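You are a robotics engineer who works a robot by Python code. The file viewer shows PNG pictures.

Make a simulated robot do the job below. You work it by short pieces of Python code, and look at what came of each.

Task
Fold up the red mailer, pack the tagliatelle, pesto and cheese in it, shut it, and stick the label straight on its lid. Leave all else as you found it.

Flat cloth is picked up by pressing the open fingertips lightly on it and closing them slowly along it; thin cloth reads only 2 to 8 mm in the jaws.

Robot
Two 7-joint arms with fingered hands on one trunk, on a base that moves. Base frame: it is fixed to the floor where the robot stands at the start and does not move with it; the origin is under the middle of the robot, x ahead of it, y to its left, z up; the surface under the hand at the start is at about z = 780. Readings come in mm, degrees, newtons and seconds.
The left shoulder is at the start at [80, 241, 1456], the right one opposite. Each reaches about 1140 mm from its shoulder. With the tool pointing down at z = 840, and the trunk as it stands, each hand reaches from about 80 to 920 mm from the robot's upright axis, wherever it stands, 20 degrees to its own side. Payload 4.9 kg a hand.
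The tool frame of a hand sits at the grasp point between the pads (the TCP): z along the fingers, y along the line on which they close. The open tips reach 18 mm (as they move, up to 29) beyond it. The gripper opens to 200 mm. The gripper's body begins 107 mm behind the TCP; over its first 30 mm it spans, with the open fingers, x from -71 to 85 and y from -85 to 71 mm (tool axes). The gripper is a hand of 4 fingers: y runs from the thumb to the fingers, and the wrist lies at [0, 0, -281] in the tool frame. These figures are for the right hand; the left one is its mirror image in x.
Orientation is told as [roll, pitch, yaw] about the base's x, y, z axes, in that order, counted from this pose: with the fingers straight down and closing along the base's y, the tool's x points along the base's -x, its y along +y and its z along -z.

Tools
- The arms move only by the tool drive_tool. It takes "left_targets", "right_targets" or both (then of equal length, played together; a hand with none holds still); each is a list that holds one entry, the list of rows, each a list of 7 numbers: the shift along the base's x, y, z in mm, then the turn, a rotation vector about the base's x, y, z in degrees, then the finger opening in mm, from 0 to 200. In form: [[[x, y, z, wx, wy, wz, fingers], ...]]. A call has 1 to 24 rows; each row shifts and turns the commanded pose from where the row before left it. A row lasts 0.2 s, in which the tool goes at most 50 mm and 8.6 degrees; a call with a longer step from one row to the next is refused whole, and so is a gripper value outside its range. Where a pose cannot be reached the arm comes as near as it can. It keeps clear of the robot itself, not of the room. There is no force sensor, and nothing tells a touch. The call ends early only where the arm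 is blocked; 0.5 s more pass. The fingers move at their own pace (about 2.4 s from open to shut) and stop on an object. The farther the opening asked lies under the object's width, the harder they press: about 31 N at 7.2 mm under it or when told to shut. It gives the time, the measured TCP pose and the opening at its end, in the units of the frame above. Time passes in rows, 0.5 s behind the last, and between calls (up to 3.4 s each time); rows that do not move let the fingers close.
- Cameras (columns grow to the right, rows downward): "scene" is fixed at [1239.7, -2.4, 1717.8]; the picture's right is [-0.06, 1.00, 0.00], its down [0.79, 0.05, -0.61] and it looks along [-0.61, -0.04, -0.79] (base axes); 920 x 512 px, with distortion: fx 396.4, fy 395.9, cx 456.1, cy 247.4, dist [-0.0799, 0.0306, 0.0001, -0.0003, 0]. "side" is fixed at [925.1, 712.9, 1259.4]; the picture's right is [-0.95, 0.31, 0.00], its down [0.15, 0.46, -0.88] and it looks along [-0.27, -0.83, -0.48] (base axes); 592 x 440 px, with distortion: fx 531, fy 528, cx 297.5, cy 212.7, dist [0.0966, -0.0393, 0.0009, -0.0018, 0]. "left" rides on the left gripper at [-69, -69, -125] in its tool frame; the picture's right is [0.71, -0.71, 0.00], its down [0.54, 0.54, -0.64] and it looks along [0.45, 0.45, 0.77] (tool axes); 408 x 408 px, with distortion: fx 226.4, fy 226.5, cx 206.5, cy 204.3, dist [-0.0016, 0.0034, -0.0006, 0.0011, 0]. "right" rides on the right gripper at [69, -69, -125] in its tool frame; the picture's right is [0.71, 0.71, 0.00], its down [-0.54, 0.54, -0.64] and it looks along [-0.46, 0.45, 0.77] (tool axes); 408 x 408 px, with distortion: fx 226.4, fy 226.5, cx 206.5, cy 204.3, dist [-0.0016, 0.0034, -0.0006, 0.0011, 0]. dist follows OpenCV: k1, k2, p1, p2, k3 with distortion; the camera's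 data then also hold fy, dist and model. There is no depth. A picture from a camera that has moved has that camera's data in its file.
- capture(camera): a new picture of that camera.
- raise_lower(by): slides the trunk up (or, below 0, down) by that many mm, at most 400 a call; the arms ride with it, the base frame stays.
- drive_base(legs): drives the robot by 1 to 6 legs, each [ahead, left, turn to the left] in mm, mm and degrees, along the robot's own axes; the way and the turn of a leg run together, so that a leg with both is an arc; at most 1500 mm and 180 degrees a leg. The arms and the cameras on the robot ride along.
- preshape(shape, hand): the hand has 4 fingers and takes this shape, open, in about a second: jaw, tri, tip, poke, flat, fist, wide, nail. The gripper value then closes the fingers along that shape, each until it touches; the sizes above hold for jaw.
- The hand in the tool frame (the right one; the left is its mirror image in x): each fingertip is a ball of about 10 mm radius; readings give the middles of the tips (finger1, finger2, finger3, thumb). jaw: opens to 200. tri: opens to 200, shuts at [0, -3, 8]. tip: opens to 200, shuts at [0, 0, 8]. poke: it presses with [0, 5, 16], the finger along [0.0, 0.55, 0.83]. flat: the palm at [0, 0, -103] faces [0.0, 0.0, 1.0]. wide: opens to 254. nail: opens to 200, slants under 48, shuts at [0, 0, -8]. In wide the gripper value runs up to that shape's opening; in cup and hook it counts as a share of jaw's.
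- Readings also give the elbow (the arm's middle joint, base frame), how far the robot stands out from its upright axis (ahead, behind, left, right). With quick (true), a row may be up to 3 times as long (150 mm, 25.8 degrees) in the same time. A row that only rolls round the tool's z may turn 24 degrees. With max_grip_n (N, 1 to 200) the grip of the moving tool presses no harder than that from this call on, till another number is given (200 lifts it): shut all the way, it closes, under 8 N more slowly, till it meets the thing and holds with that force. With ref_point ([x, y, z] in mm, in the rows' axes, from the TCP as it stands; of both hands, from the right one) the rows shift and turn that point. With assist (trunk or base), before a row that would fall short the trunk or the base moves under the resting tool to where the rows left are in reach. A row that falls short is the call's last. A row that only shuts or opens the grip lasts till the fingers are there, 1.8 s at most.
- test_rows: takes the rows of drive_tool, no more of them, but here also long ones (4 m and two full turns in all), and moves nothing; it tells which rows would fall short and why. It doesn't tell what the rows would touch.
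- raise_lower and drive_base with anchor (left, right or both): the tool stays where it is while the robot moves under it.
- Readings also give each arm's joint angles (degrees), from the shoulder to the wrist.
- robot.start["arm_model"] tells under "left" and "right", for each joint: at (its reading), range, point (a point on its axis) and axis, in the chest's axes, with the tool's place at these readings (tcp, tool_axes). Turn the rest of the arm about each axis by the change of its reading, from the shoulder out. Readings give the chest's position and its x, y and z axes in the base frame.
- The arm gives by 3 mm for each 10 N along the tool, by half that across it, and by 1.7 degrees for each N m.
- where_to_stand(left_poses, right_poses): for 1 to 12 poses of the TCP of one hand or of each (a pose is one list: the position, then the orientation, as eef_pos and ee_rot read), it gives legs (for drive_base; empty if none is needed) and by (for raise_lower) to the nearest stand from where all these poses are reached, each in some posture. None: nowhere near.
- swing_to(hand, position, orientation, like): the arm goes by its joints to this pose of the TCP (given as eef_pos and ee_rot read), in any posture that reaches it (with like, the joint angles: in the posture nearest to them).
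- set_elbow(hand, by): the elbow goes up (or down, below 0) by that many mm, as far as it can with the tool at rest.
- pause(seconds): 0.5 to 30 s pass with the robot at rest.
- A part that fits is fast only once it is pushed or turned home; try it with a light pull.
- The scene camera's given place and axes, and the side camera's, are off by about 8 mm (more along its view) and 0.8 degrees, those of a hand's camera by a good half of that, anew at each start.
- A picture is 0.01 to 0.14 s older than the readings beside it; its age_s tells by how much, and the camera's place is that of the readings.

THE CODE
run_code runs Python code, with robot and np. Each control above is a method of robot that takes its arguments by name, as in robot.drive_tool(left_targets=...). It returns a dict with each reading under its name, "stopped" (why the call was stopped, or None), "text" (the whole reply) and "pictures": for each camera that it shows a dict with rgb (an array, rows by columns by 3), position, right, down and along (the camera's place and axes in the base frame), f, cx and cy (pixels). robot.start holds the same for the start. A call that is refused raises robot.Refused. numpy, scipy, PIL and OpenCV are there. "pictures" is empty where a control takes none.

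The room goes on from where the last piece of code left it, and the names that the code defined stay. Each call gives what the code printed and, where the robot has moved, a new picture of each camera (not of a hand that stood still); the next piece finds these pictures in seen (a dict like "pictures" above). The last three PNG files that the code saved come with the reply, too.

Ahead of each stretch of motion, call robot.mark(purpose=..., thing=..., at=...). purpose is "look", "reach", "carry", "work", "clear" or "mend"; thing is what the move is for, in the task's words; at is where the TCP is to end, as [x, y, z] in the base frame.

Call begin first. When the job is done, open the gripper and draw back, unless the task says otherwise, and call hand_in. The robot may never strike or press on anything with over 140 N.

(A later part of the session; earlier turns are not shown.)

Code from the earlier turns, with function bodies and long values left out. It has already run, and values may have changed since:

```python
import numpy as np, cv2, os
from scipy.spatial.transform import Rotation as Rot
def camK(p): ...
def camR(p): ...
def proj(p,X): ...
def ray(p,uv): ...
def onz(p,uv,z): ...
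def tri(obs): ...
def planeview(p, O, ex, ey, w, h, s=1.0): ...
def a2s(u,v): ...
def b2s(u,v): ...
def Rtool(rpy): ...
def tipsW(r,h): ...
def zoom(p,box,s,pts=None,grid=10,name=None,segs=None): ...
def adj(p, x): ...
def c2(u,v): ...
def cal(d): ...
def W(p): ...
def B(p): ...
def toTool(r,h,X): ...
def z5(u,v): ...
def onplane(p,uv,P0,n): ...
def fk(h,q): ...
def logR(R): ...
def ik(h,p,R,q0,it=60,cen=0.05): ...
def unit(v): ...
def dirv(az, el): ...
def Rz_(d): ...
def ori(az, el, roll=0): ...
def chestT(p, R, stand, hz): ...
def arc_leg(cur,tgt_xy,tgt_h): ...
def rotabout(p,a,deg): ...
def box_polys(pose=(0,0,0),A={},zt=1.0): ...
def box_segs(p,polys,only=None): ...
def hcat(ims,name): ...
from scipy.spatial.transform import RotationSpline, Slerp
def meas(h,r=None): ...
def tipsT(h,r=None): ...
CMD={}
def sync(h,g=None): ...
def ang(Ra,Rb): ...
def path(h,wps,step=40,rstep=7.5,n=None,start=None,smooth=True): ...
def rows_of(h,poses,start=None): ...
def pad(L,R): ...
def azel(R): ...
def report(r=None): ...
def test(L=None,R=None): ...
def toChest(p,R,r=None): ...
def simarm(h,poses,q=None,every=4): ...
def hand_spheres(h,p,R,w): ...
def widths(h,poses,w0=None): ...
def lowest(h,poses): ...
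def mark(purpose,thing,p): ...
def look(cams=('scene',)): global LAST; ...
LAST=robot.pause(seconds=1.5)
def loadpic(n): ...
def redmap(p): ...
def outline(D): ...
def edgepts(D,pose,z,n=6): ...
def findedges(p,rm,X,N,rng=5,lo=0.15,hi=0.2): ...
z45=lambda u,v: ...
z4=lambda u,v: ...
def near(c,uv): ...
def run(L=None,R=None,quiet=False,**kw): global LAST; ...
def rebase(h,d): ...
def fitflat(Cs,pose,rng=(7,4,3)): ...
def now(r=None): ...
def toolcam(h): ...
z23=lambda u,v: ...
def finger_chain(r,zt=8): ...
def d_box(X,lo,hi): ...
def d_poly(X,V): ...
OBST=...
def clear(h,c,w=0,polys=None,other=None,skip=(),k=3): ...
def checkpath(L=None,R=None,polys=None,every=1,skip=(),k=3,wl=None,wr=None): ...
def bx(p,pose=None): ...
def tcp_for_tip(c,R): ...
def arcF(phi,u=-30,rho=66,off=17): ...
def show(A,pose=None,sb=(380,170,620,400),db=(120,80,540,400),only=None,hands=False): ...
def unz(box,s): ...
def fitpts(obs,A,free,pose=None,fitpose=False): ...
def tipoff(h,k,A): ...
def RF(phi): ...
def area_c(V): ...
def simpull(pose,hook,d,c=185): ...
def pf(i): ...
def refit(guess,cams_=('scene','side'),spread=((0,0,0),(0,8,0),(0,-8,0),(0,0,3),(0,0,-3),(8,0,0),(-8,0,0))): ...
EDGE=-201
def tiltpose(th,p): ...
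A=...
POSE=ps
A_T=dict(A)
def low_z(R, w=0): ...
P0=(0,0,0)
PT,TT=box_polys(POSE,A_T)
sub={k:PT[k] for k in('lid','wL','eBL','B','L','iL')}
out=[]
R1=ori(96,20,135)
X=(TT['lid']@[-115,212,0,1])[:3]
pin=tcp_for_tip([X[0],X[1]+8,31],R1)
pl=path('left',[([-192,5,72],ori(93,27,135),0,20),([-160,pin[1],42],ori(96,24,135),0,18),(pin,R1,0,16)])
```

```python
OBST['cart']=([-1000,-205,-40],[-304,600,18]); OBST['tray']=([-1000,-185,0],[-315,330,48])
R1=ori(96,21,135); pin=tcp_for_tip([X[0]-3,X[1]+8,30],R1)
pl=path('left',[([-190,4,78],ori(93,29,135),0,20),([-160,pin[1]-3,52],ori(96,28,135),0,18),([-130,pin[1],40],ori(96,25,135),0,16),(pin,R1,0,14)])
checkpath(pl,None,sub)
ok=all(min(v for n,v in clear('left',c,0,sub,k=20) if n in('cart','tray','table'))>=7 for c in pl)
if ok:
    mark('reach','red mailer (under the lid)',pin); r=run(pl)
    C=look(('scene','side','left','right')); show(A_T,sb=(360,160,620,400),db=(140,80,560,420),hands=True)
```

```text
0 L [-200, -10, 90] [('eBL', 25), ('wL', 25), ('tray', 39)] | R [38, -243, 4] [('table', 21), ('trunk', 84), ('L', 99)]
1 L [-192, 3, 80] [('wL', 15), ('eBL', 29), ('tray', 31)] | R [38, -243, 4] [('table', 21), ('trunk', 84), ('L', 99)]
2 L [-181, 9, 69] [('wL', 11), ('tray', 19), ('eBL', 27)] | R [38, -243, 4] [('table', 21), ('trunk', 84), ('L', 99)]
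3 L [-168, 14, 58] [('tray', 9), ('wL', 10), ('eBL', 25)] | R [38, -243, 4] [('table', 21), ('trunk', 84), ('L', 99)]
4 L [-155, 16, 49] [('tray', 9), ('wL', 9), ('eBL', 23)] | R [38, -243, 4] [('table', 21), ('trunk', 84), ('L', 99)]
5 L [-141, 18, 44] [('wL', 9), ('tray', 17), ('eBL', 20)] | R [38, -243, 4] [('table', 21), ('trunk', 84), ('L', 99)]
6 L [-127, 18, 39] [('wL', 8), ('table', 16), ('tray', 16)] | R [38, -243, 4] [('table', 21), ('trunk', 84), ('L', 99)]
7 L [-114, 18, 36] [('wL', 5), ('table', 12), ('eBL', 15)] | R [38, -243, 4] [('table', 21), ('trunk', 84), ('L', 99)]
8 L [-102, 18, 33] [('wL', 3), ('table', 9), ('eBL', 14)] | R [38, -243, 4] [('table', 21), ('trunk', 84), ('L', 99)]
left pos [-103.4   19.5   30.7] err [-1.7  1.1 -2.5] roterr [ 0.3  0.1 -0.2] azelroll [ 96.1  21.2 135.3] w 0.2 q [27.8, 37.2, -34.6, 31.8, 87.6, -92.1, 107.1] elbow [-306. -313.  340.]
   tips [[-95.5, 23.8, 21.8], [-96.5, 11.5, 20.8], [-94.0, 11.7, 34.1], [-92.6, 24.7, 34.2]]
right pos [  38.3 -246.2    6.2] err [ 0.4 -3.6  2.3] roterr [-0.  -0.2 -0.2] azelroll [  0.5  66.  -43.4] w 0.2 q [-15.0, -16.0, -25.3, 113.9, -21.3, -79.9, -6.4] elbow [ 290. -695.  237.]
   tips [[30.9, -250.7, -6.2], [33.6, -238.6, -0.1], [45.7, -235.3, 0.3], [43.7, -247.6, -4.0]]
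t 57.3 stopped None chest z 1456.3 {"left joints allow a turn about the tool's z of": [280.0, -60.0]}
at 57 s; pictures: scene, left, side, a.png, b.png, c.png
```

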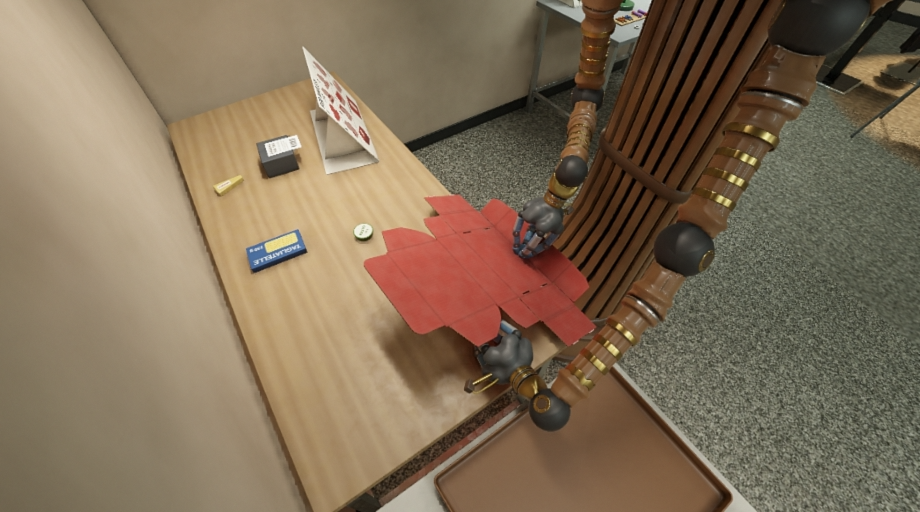

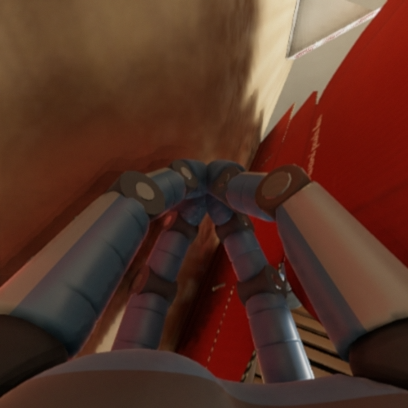

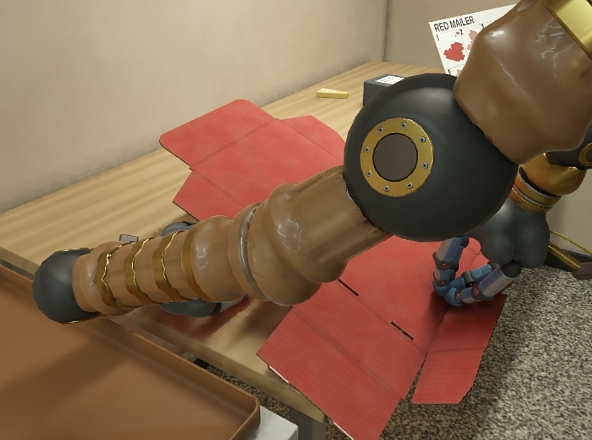

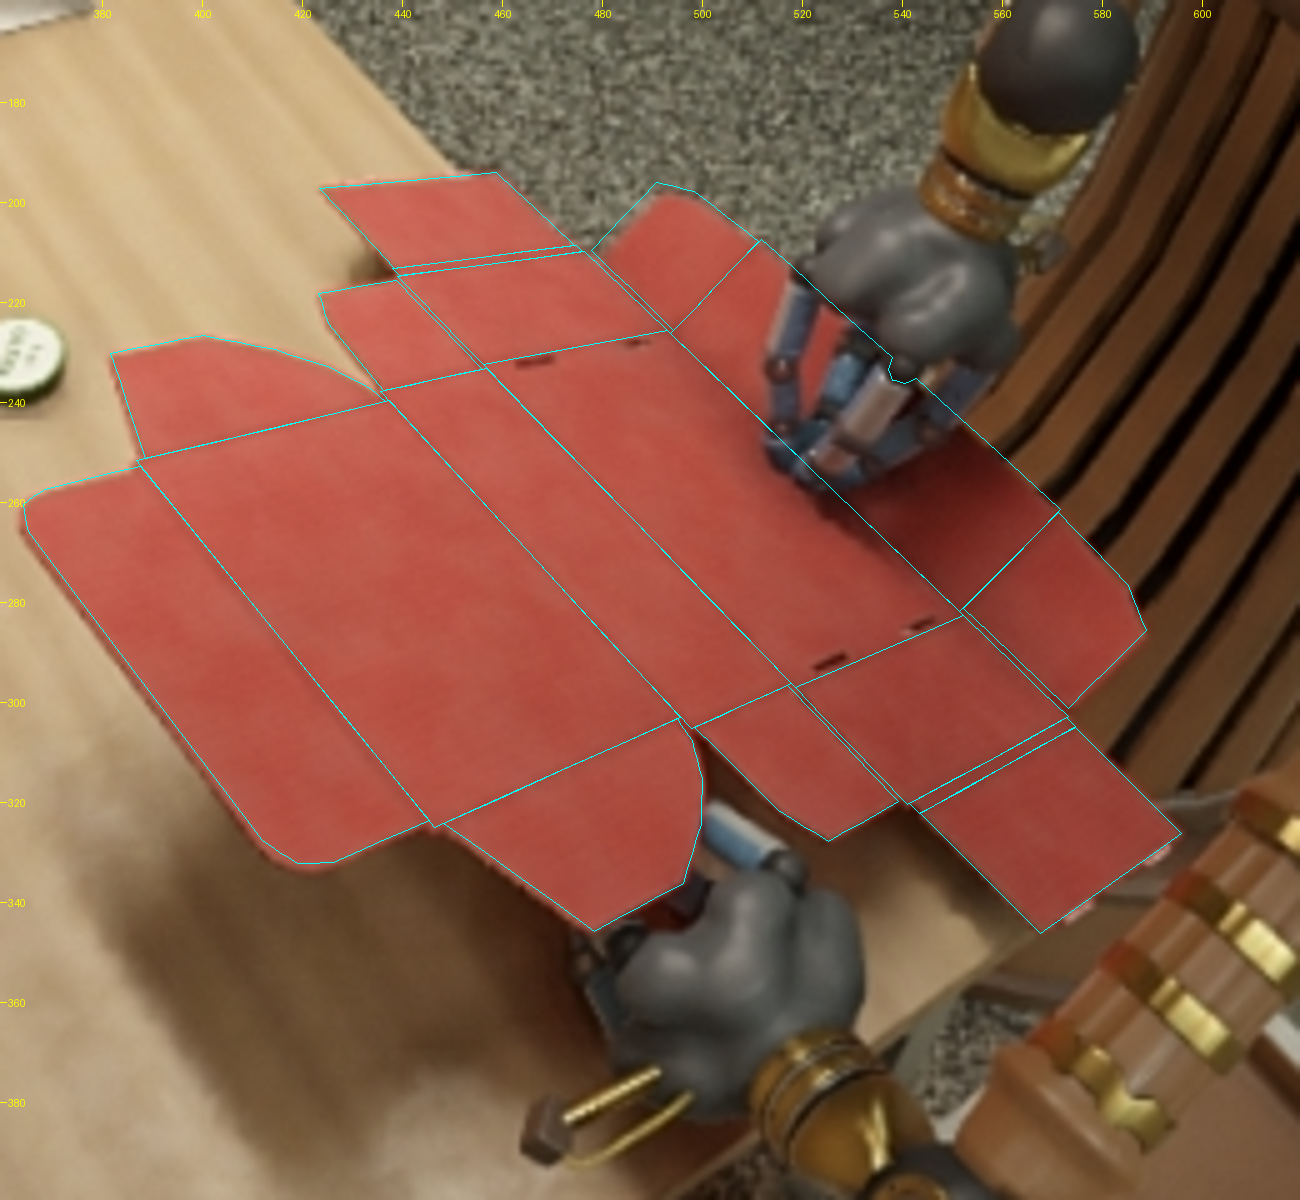

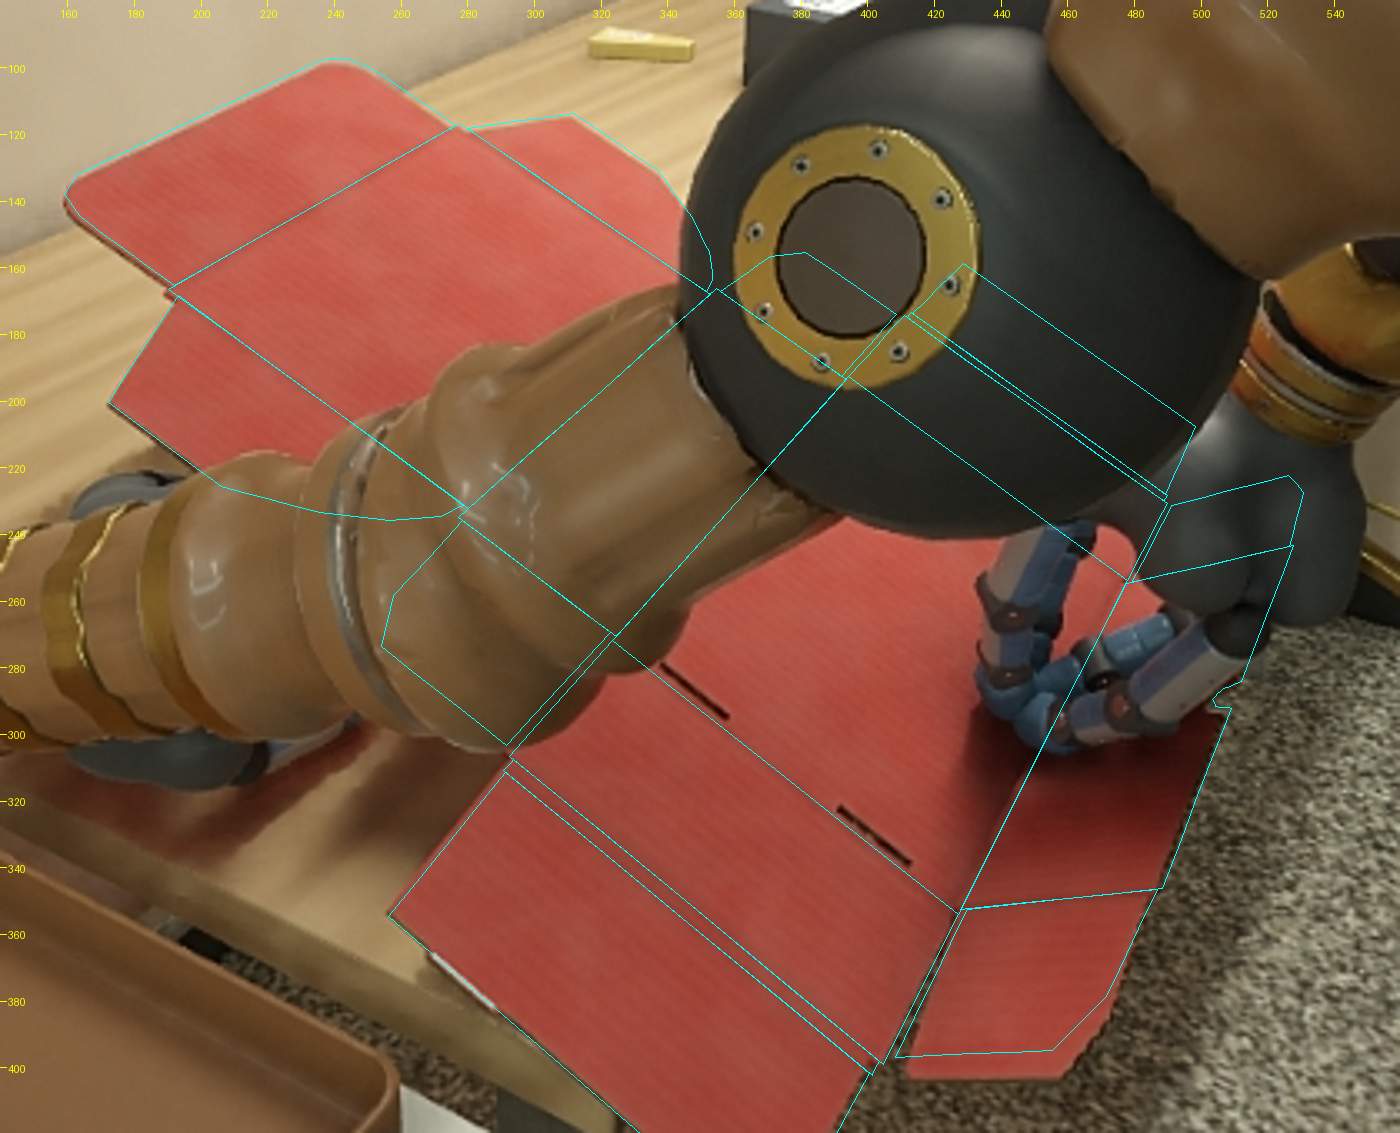

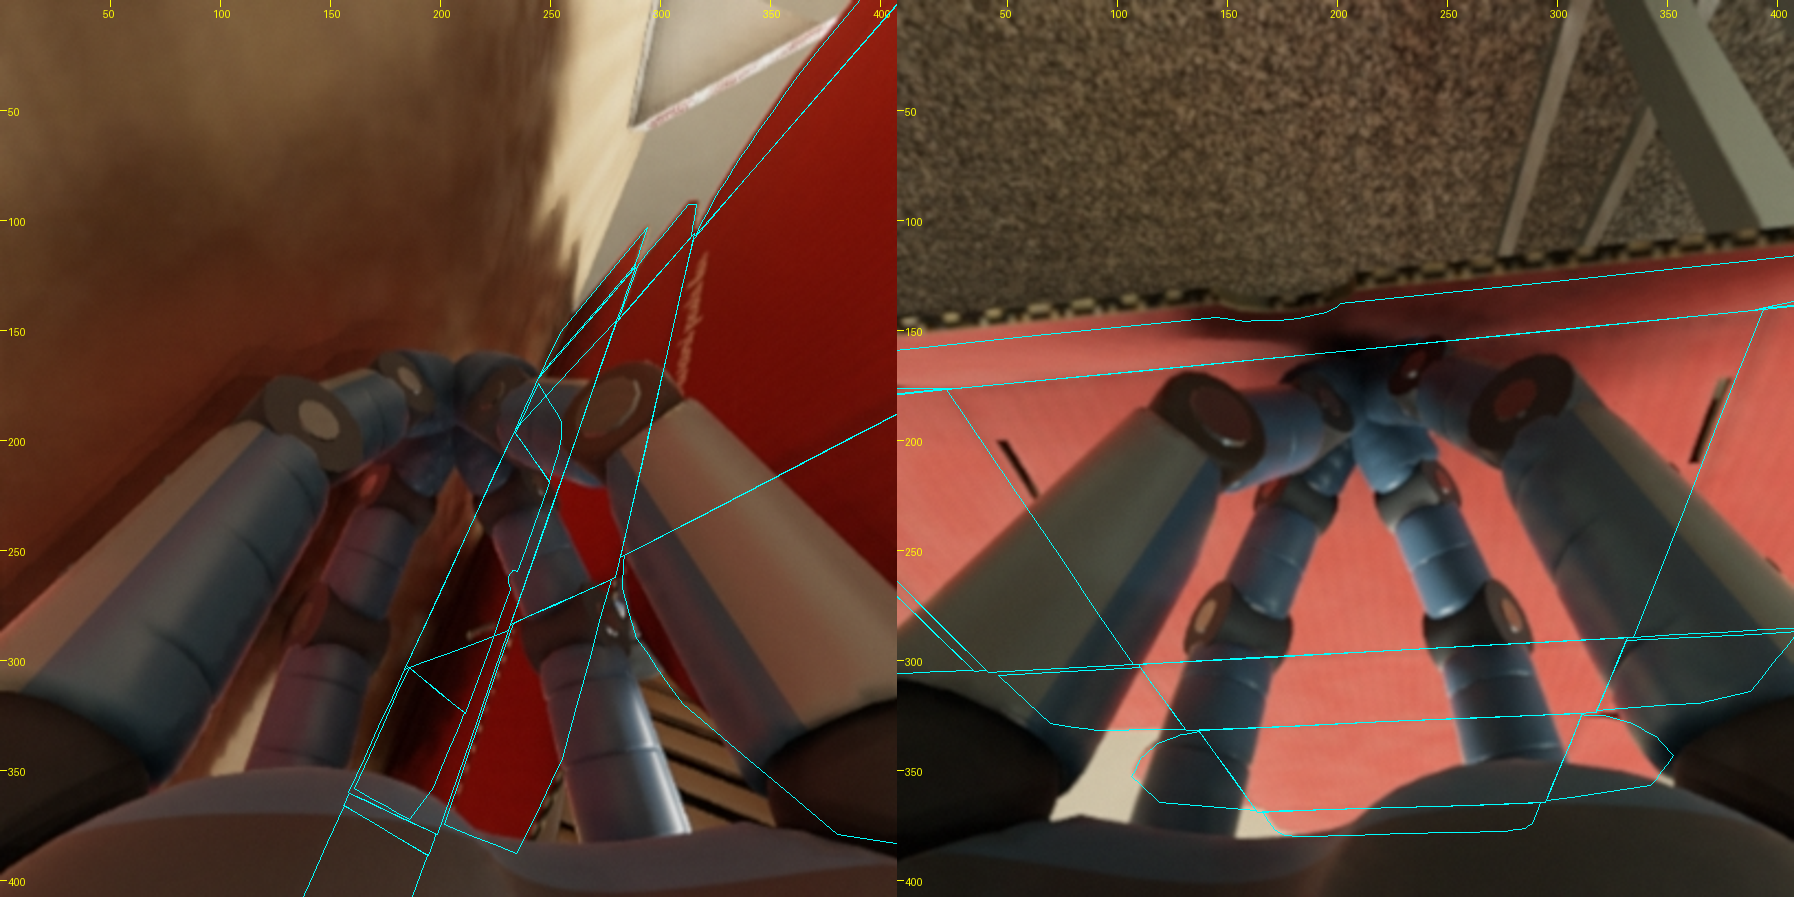

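```python
rebase('right',[0,-2,0]); rebase('left',[-1,1,-1.5])
RH1=ori(-45,48,45); sl=Slerp([0,1],Rot.from_matrix([CMD['right'][1],RH1]))
def holdpose(u,v,th,R,depth):
    Tb=box_polys(POSE,dict(tilt=th,edge=EDGE),zt=0)[1]['base']; Rr=Tb[:3,:3].T@R
    p=np.array([u,v,low_z(Rr)-depth])-Rr[:,2]*9*[1,1,0]
    return (Tb@np.r_[p,1])[:3],R
Tb=box_polys(POSE,A_T,zt=0)[1]['base']; print((np.linalg.inv(Tb)@np.r_[CMD['right'][0],1]).round(1),(np.linalg.inv(Tb)@np.r_[meas('right')[0],1]).round(1))
wp=[(*holdpose(u,v,th,sl(f).as_matrix(),d),0,12) for u,v,th,f,d in[(-10,-52,26,.12,2.5),(-16,-33,22,.32,3),(-23,-12,11,.62,4),(-30,12,0,1,6)]]
pr=path('right',wp,rstep=6); print(len(pr),[c[0].round(1).tolist() for c in pr]); test(None,pr)
print(clear('right',pr[-1],0,box_polys(POSE,dict(F=65,B=40))[0],k=5))
```

```text
[ -6.  -68.7  23.6   1. ] [ -5.6 -69.2  26.4   1. ]
10 [[34.9, -233.7, 8.2], [31.7, -223.9, 12.8], [28.3, -215.0, 17.8], [25.4, -206.8, 20.9], [22.9, -199.1, 23.4], [20.6, -191.7, 24.8], [18.4, -184.3, 24.7], [16.3, -177.2, 23.9], [14.4, -170.1, 22.2], [12.6, -163.2, 19.3]]
10 rows: every row is in reach
right fingertips at the last pose, as now bent (base frame): [[602.0, 127.0, 797.0], [599.0, 114.0, 796.0], [590.0, 111.0, 787.0], [592.0, 124.0, 789.0]]
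[('base', -4), ('table', -2), ('F', 4), ('B', 57), ('eFR', 57)]
at 57 s; pictures: scene, side
```

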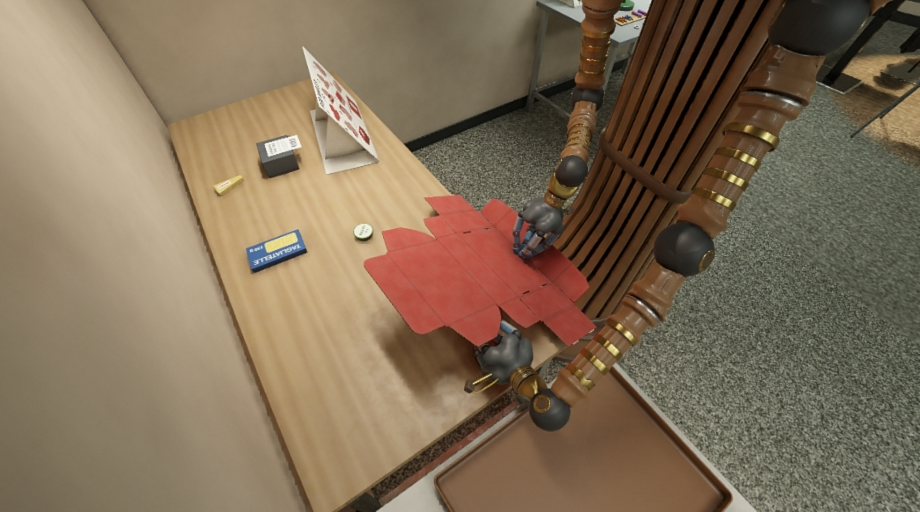

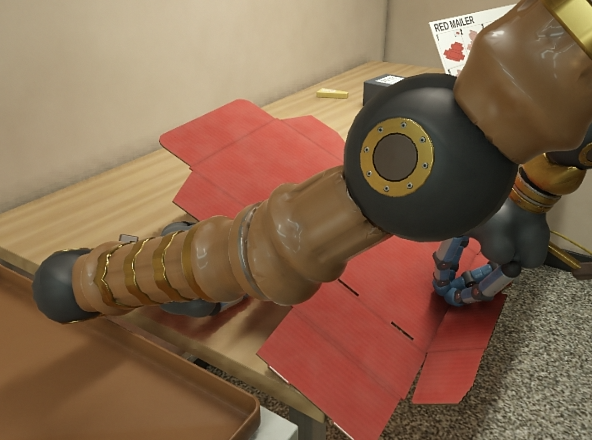

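```python
mark('work','red mailer (press the base flat)',pr[-1][0])
r=run(R=pr)
C=look(('scene','side','left','right'))
show(dict(F=65,B=36,lid=4,wL=25),sb=(360,160,620,400),db=(140,40,560,420),hands=True)
```

```text
left pos [-103.2   19.3   30.4] err [-0.5 -0.1 -1.3] roterr [ 0.3  0.  -0.4] azelroll [ 96.2  21.  135.3] w 0.2 q [27.6, 37.5, -34.5, 31.0, 87.8, -92.2, 106.6] elbow [-305. -306.  342.]
   tips [[-95.2, 23.6, 21.5], [-97.1, 11.9, 20.6], [-93.6, 13.0, 32.1], [-92.3, 24.5, 33.9]]
right pos [  15.1 -163.1   26. ] err [2.5 0.1 6.7] roterr [ 0.3  0.1 -0.3] azelroll [-44.5  47.7  44.8] w 0.2 q [0.2, -17.2, -19.8, 111.7, 16.1, -58.6, 11.3] elbow [ 269. -696.  240.]
   tips [[0.3, -161.5, 23.7], [10.0, -152.3, 23.9], [19.8, -156.1, 15.8], [10.7, -164.2, 17.7]]
t 59.7 stopped None chest z 1455.9 {"right joints allow a turn about the tool's z of": [50.0, -200.0]}
at 60 s; pictures: scene, right, side, a.png, b.png, c.png
```

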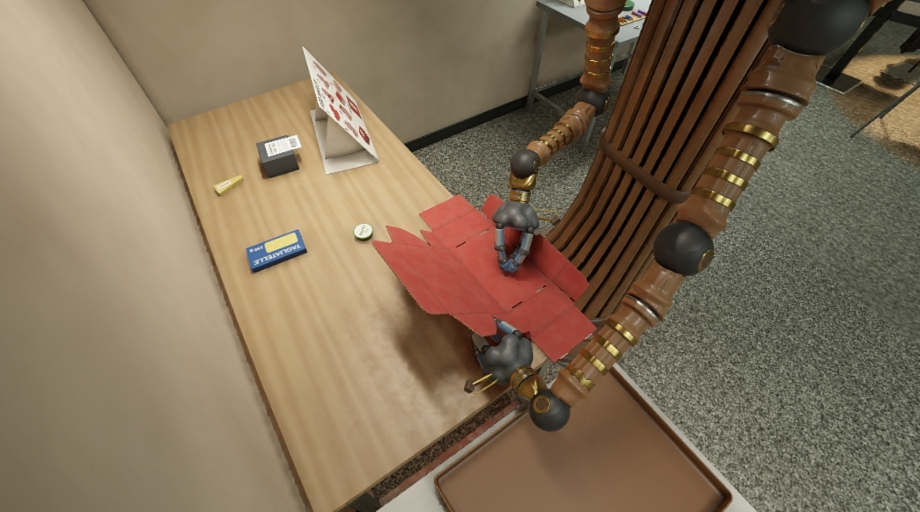

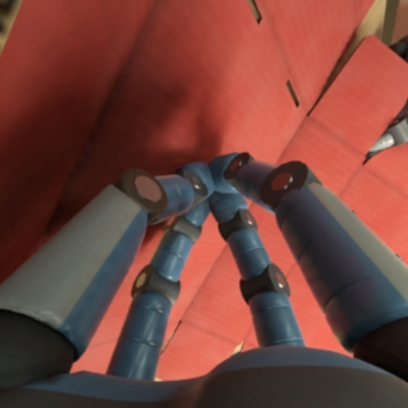

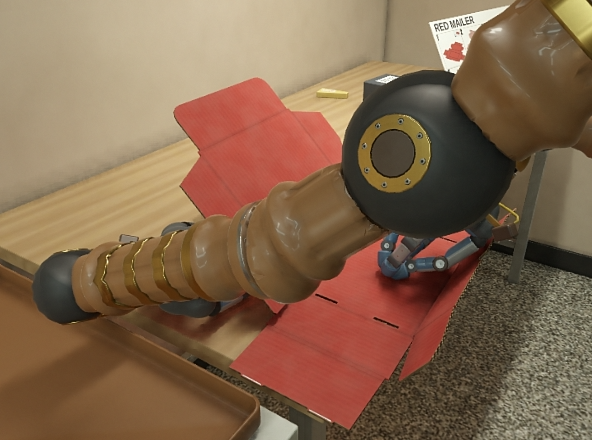

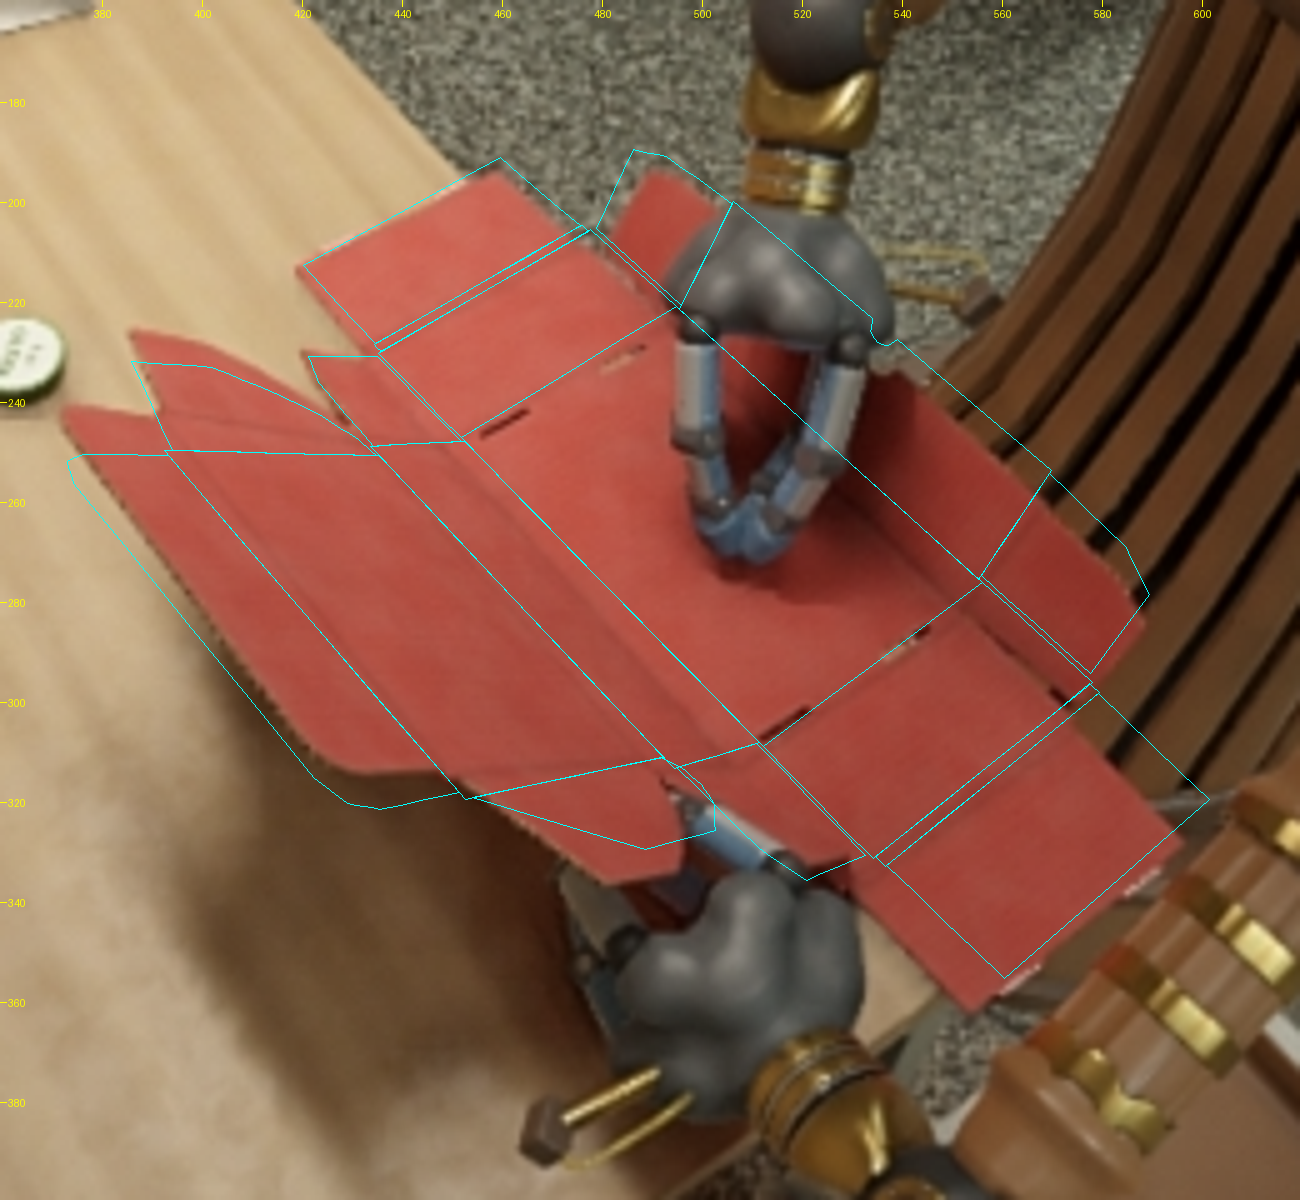

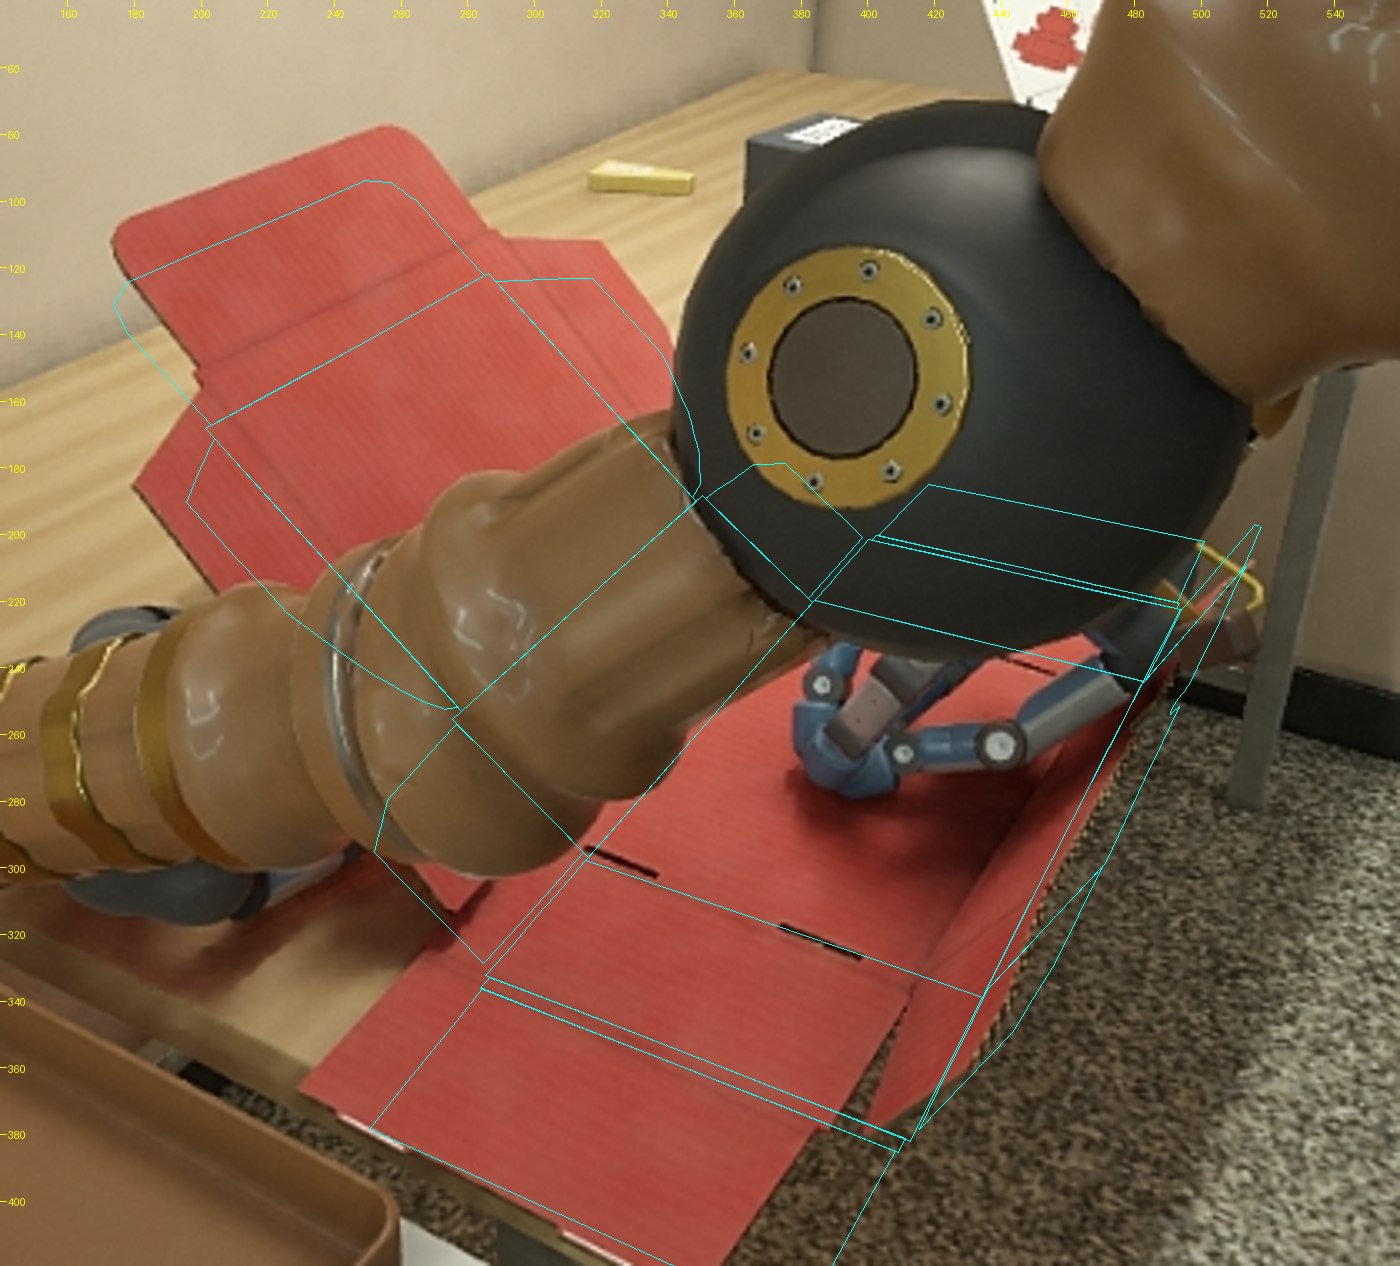

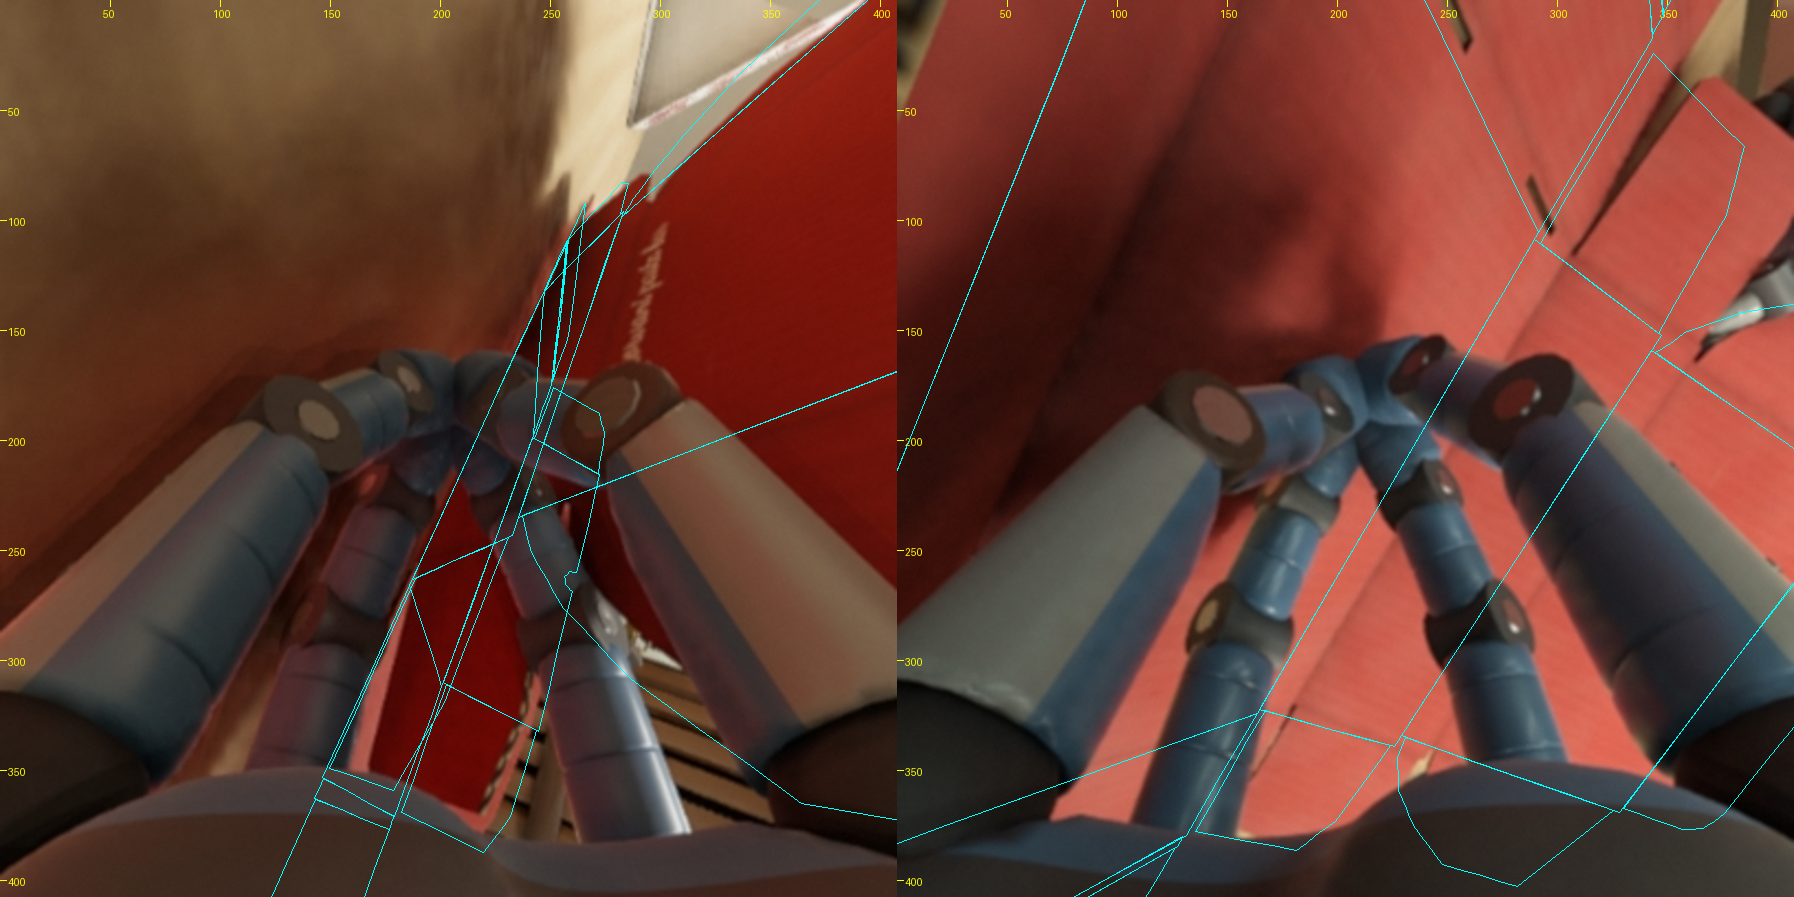

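```python
print(POSE); print(CMD)
print([k for k in LAST.keys()])
C=look(['scene','side','left','right'])
print(C.keys())
from PIL import Image
hh=[C[k]['rgb'] for k in C]
for k in C: print(k, C[k]['rgb'].shape)
Image.fromarray(C['scene']['rgb']).resize((1840,1024),Image.LANCZOS).save('a.png')
Image.fromarray(C['side']['rgb']).resize((1184,880),Image.LANCZOS).save('b.png')
Image.fromarray(np.hstack([C['left']['rgb'],C['right']['rgb']])).resize((1632,816),Image.LANCZOS).save('c.png')
```

```text
[  39.07879932 -168.86783984    3.97535204]
{'left': (array([-102.69251471,   19.40292248,   31.72531155]), array([[ 0.17810345, -0.32592902,  0.92846618],
       [-0.72972115, -0.6767452 , -0.09758573],
       [ 0.66014105, -0.66014105, -0.35836795]]), 0), 'right': (array([  12.57737351, -163.23485316,   19.33345521]), array([[-0.87157241,  0.12842759, -0.47314679],
       [-0.12842759,  0.87157241,  0.47314679],
       [ 0.47314679,  0.47314679, -0.74314483]]), 0)}
['stopped', 'text', 'time_s', 'left_eef_pos', 'left_ee_rot', 'left_gripper_width', 'left_shape', 'left_fingertips', 'left_joint angles', 'left_elbow', 'right_eef_pos', 'right_ee_rot', 'right_gripper_width', 'right_shape', 'right_fingertips', 'right_joint angles', 'right_elbow', "right joints allow a turn about the tool's z of", 'trunk travel left (down, up)', 'robot x, y, heading', 'stands out', 'chest position', 'chest axes', 'pictures']
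dict_keys(['scene', 'side', 'left', 'right'])
scene (512, 920, 3)
side (440, 592, 3)
left (408, 408, 3)
right (408, 408, 3)
at 60 s; pictures: a.png, b.png, c.png
```

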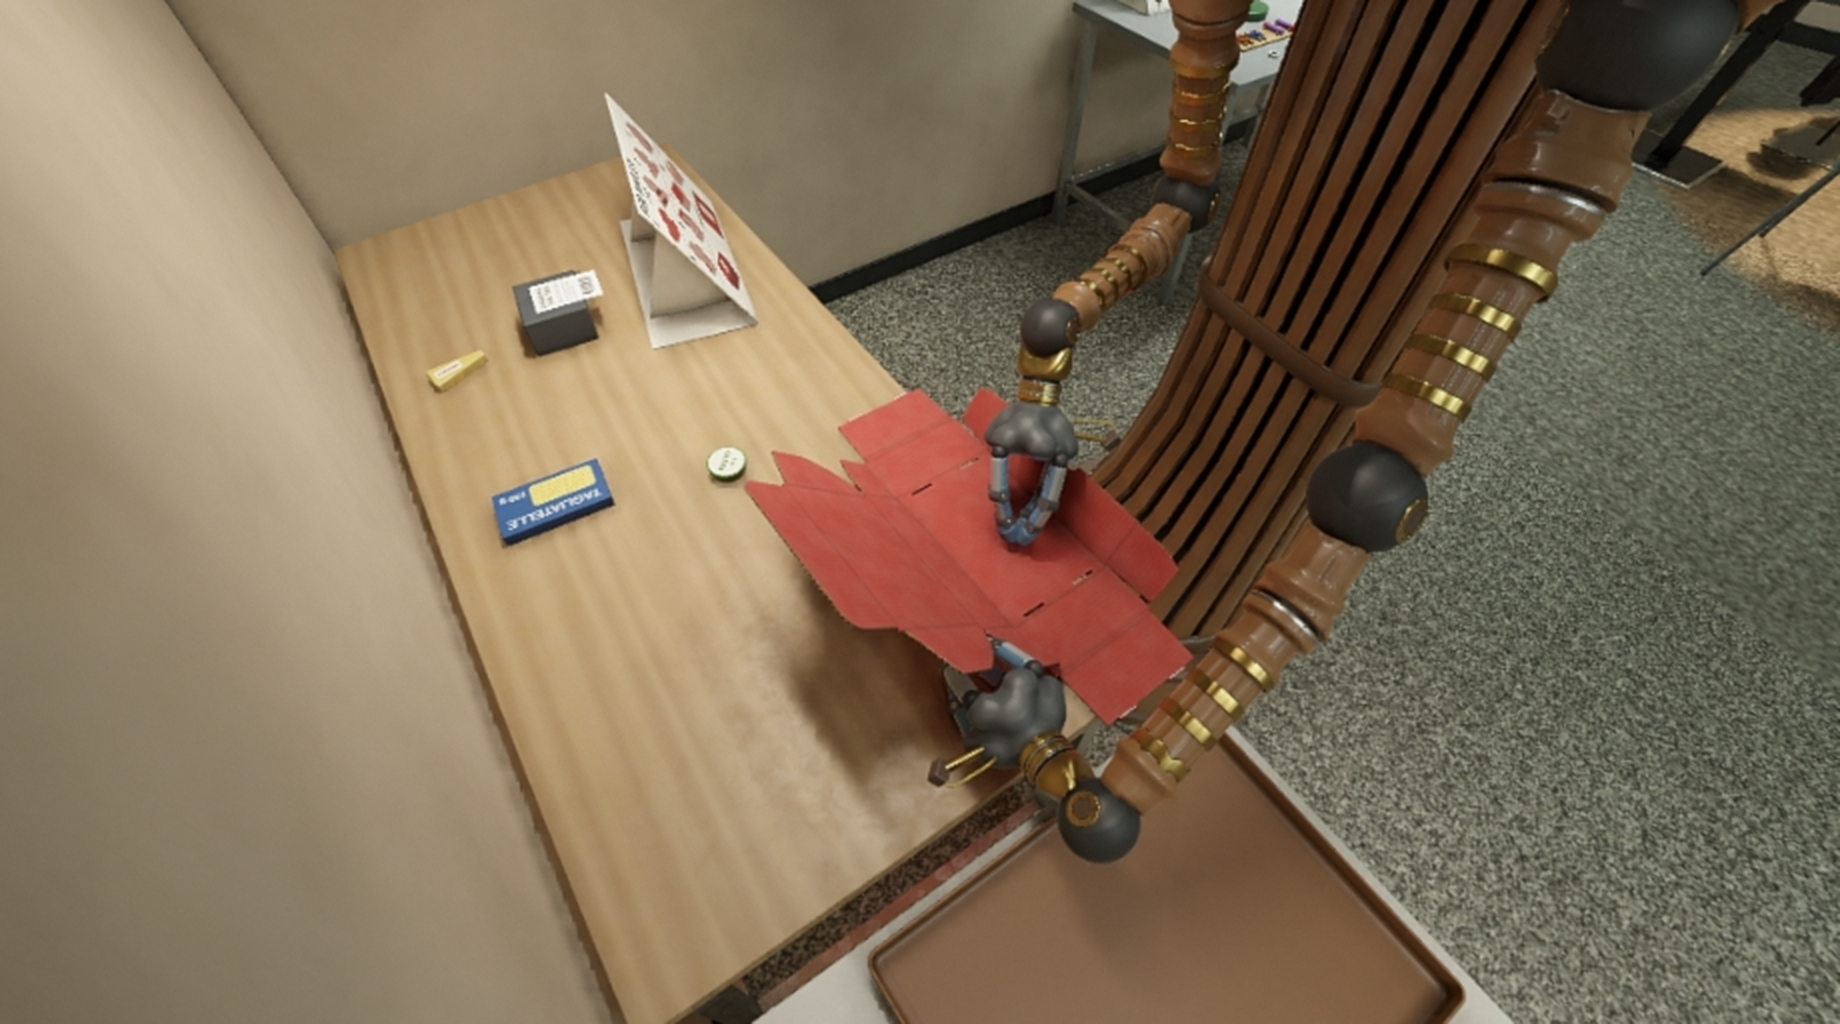

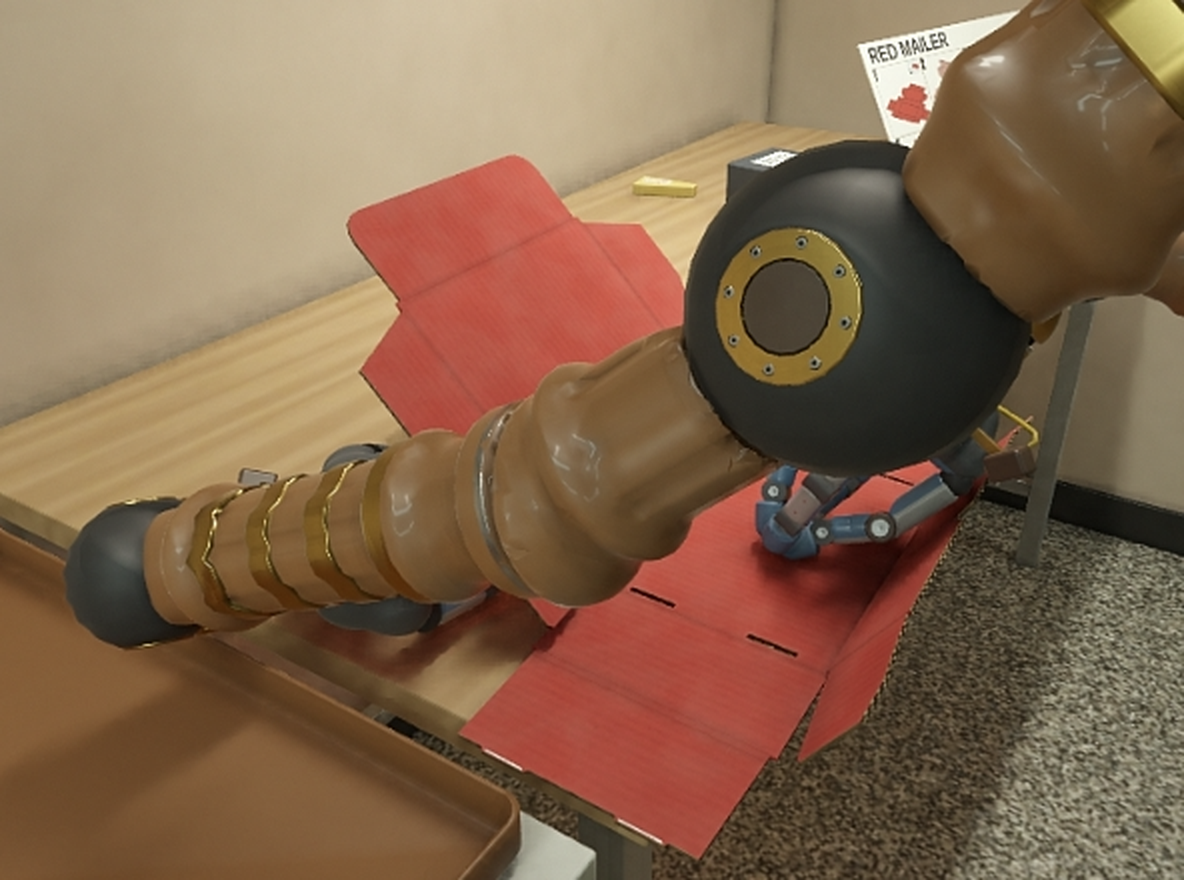

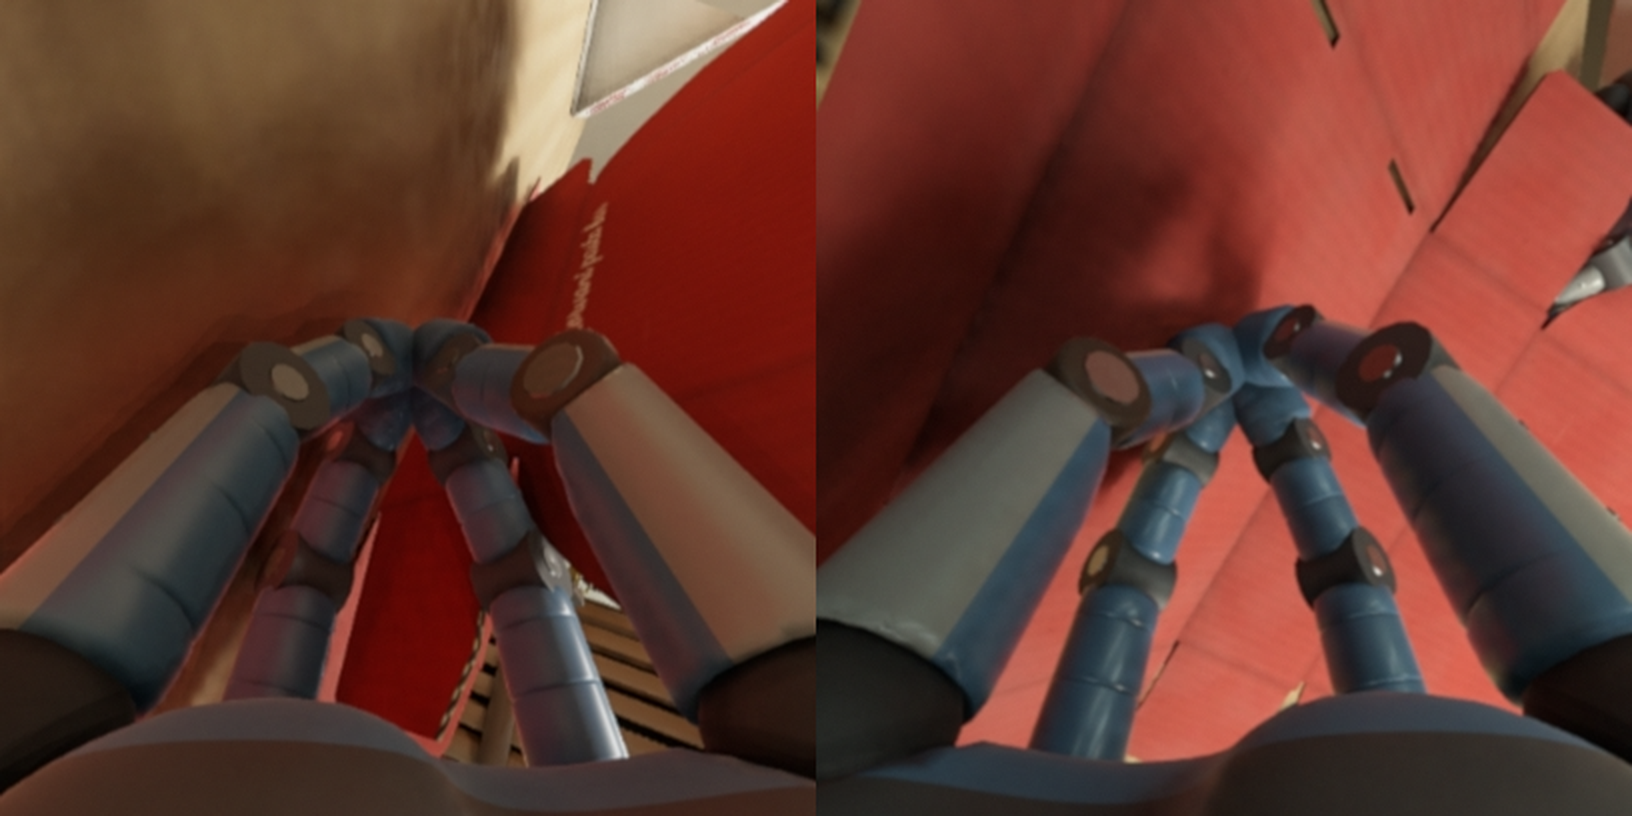

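```python
POSE=np.array([38,-153,2.0])
A=dict(F=65,B=45,lid=4,eFL=-8,eFR=-8)
show(A,POSE,sb=(360,160,620,400),db=(140,40,560,440),hands=False)
polys,Ts=box_polys(POSE,A)
print(polys.keys() if isinstance(polys,dict) else type(polys))
print(LAST['text'])
```

```text
dict_keys(['base', 'F', 'B', 'lid', 'tuck', 'eFL', 'eBL', 'wL', 'L', 'bL', 'iL', 'eFR', 'eBR', 'wR', 'R', 'bR', 'iR'])
time_s: 59.7
left_eef_pos: [792.8, 48.1, 810.4]
left_ee_rot: [-61.6, 41.0, -38.4]
left_gripper_width: 0.2
left_shape: jaw
left_fingertips: [[-7.6, 0.4, 10.2], [0.1, 9.5, 9.9], [7.4, -0.1, 8.9], [0.4, -9.4, 8.3]]
left_joint angles: [27.6, 37.5, -34.5, 31.0, 87.8, -92.2, 106.6]
left_elbow: [749.0, 428.4, 1122.1]
right_eef_pos: [586.9, 117.9, 806.0]
right_ee_rot: [32.8, 28.3, -133.5]
right_gripper_width: 0.2
right_shape: jaw
right_fingertips: [[11.6, -1.7, 9.5], [2.1, 7.7, 9.2], [-9.8, 1.8, 8.7], [0.1, -5.5, 7.7]]
right_joint angles: [0.2, -17.2, -19.8, 111.7, 16.1, -58.6, 11.3]
right_elbow: [57.8, 378.8, 1020.0]
right joints allow a turn about the tool's z of: [50.0, -200.0]
trunk travel left (down, up): [-474.0, 366.0]
robot x, y, heading: [244.6, 496.7, -53.7]
stands out: [828.0, 300.0, 487.0, 318.0]
chest position: [249.9, 500.8, 1455.9]
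chest axes: [[0.594, -0.8045, -0.0021], [0.8045, 0.594, -0.0008], [0.0019, -0.0013, 1.0]]
at 60 s; pictures: a.png, b.png
```

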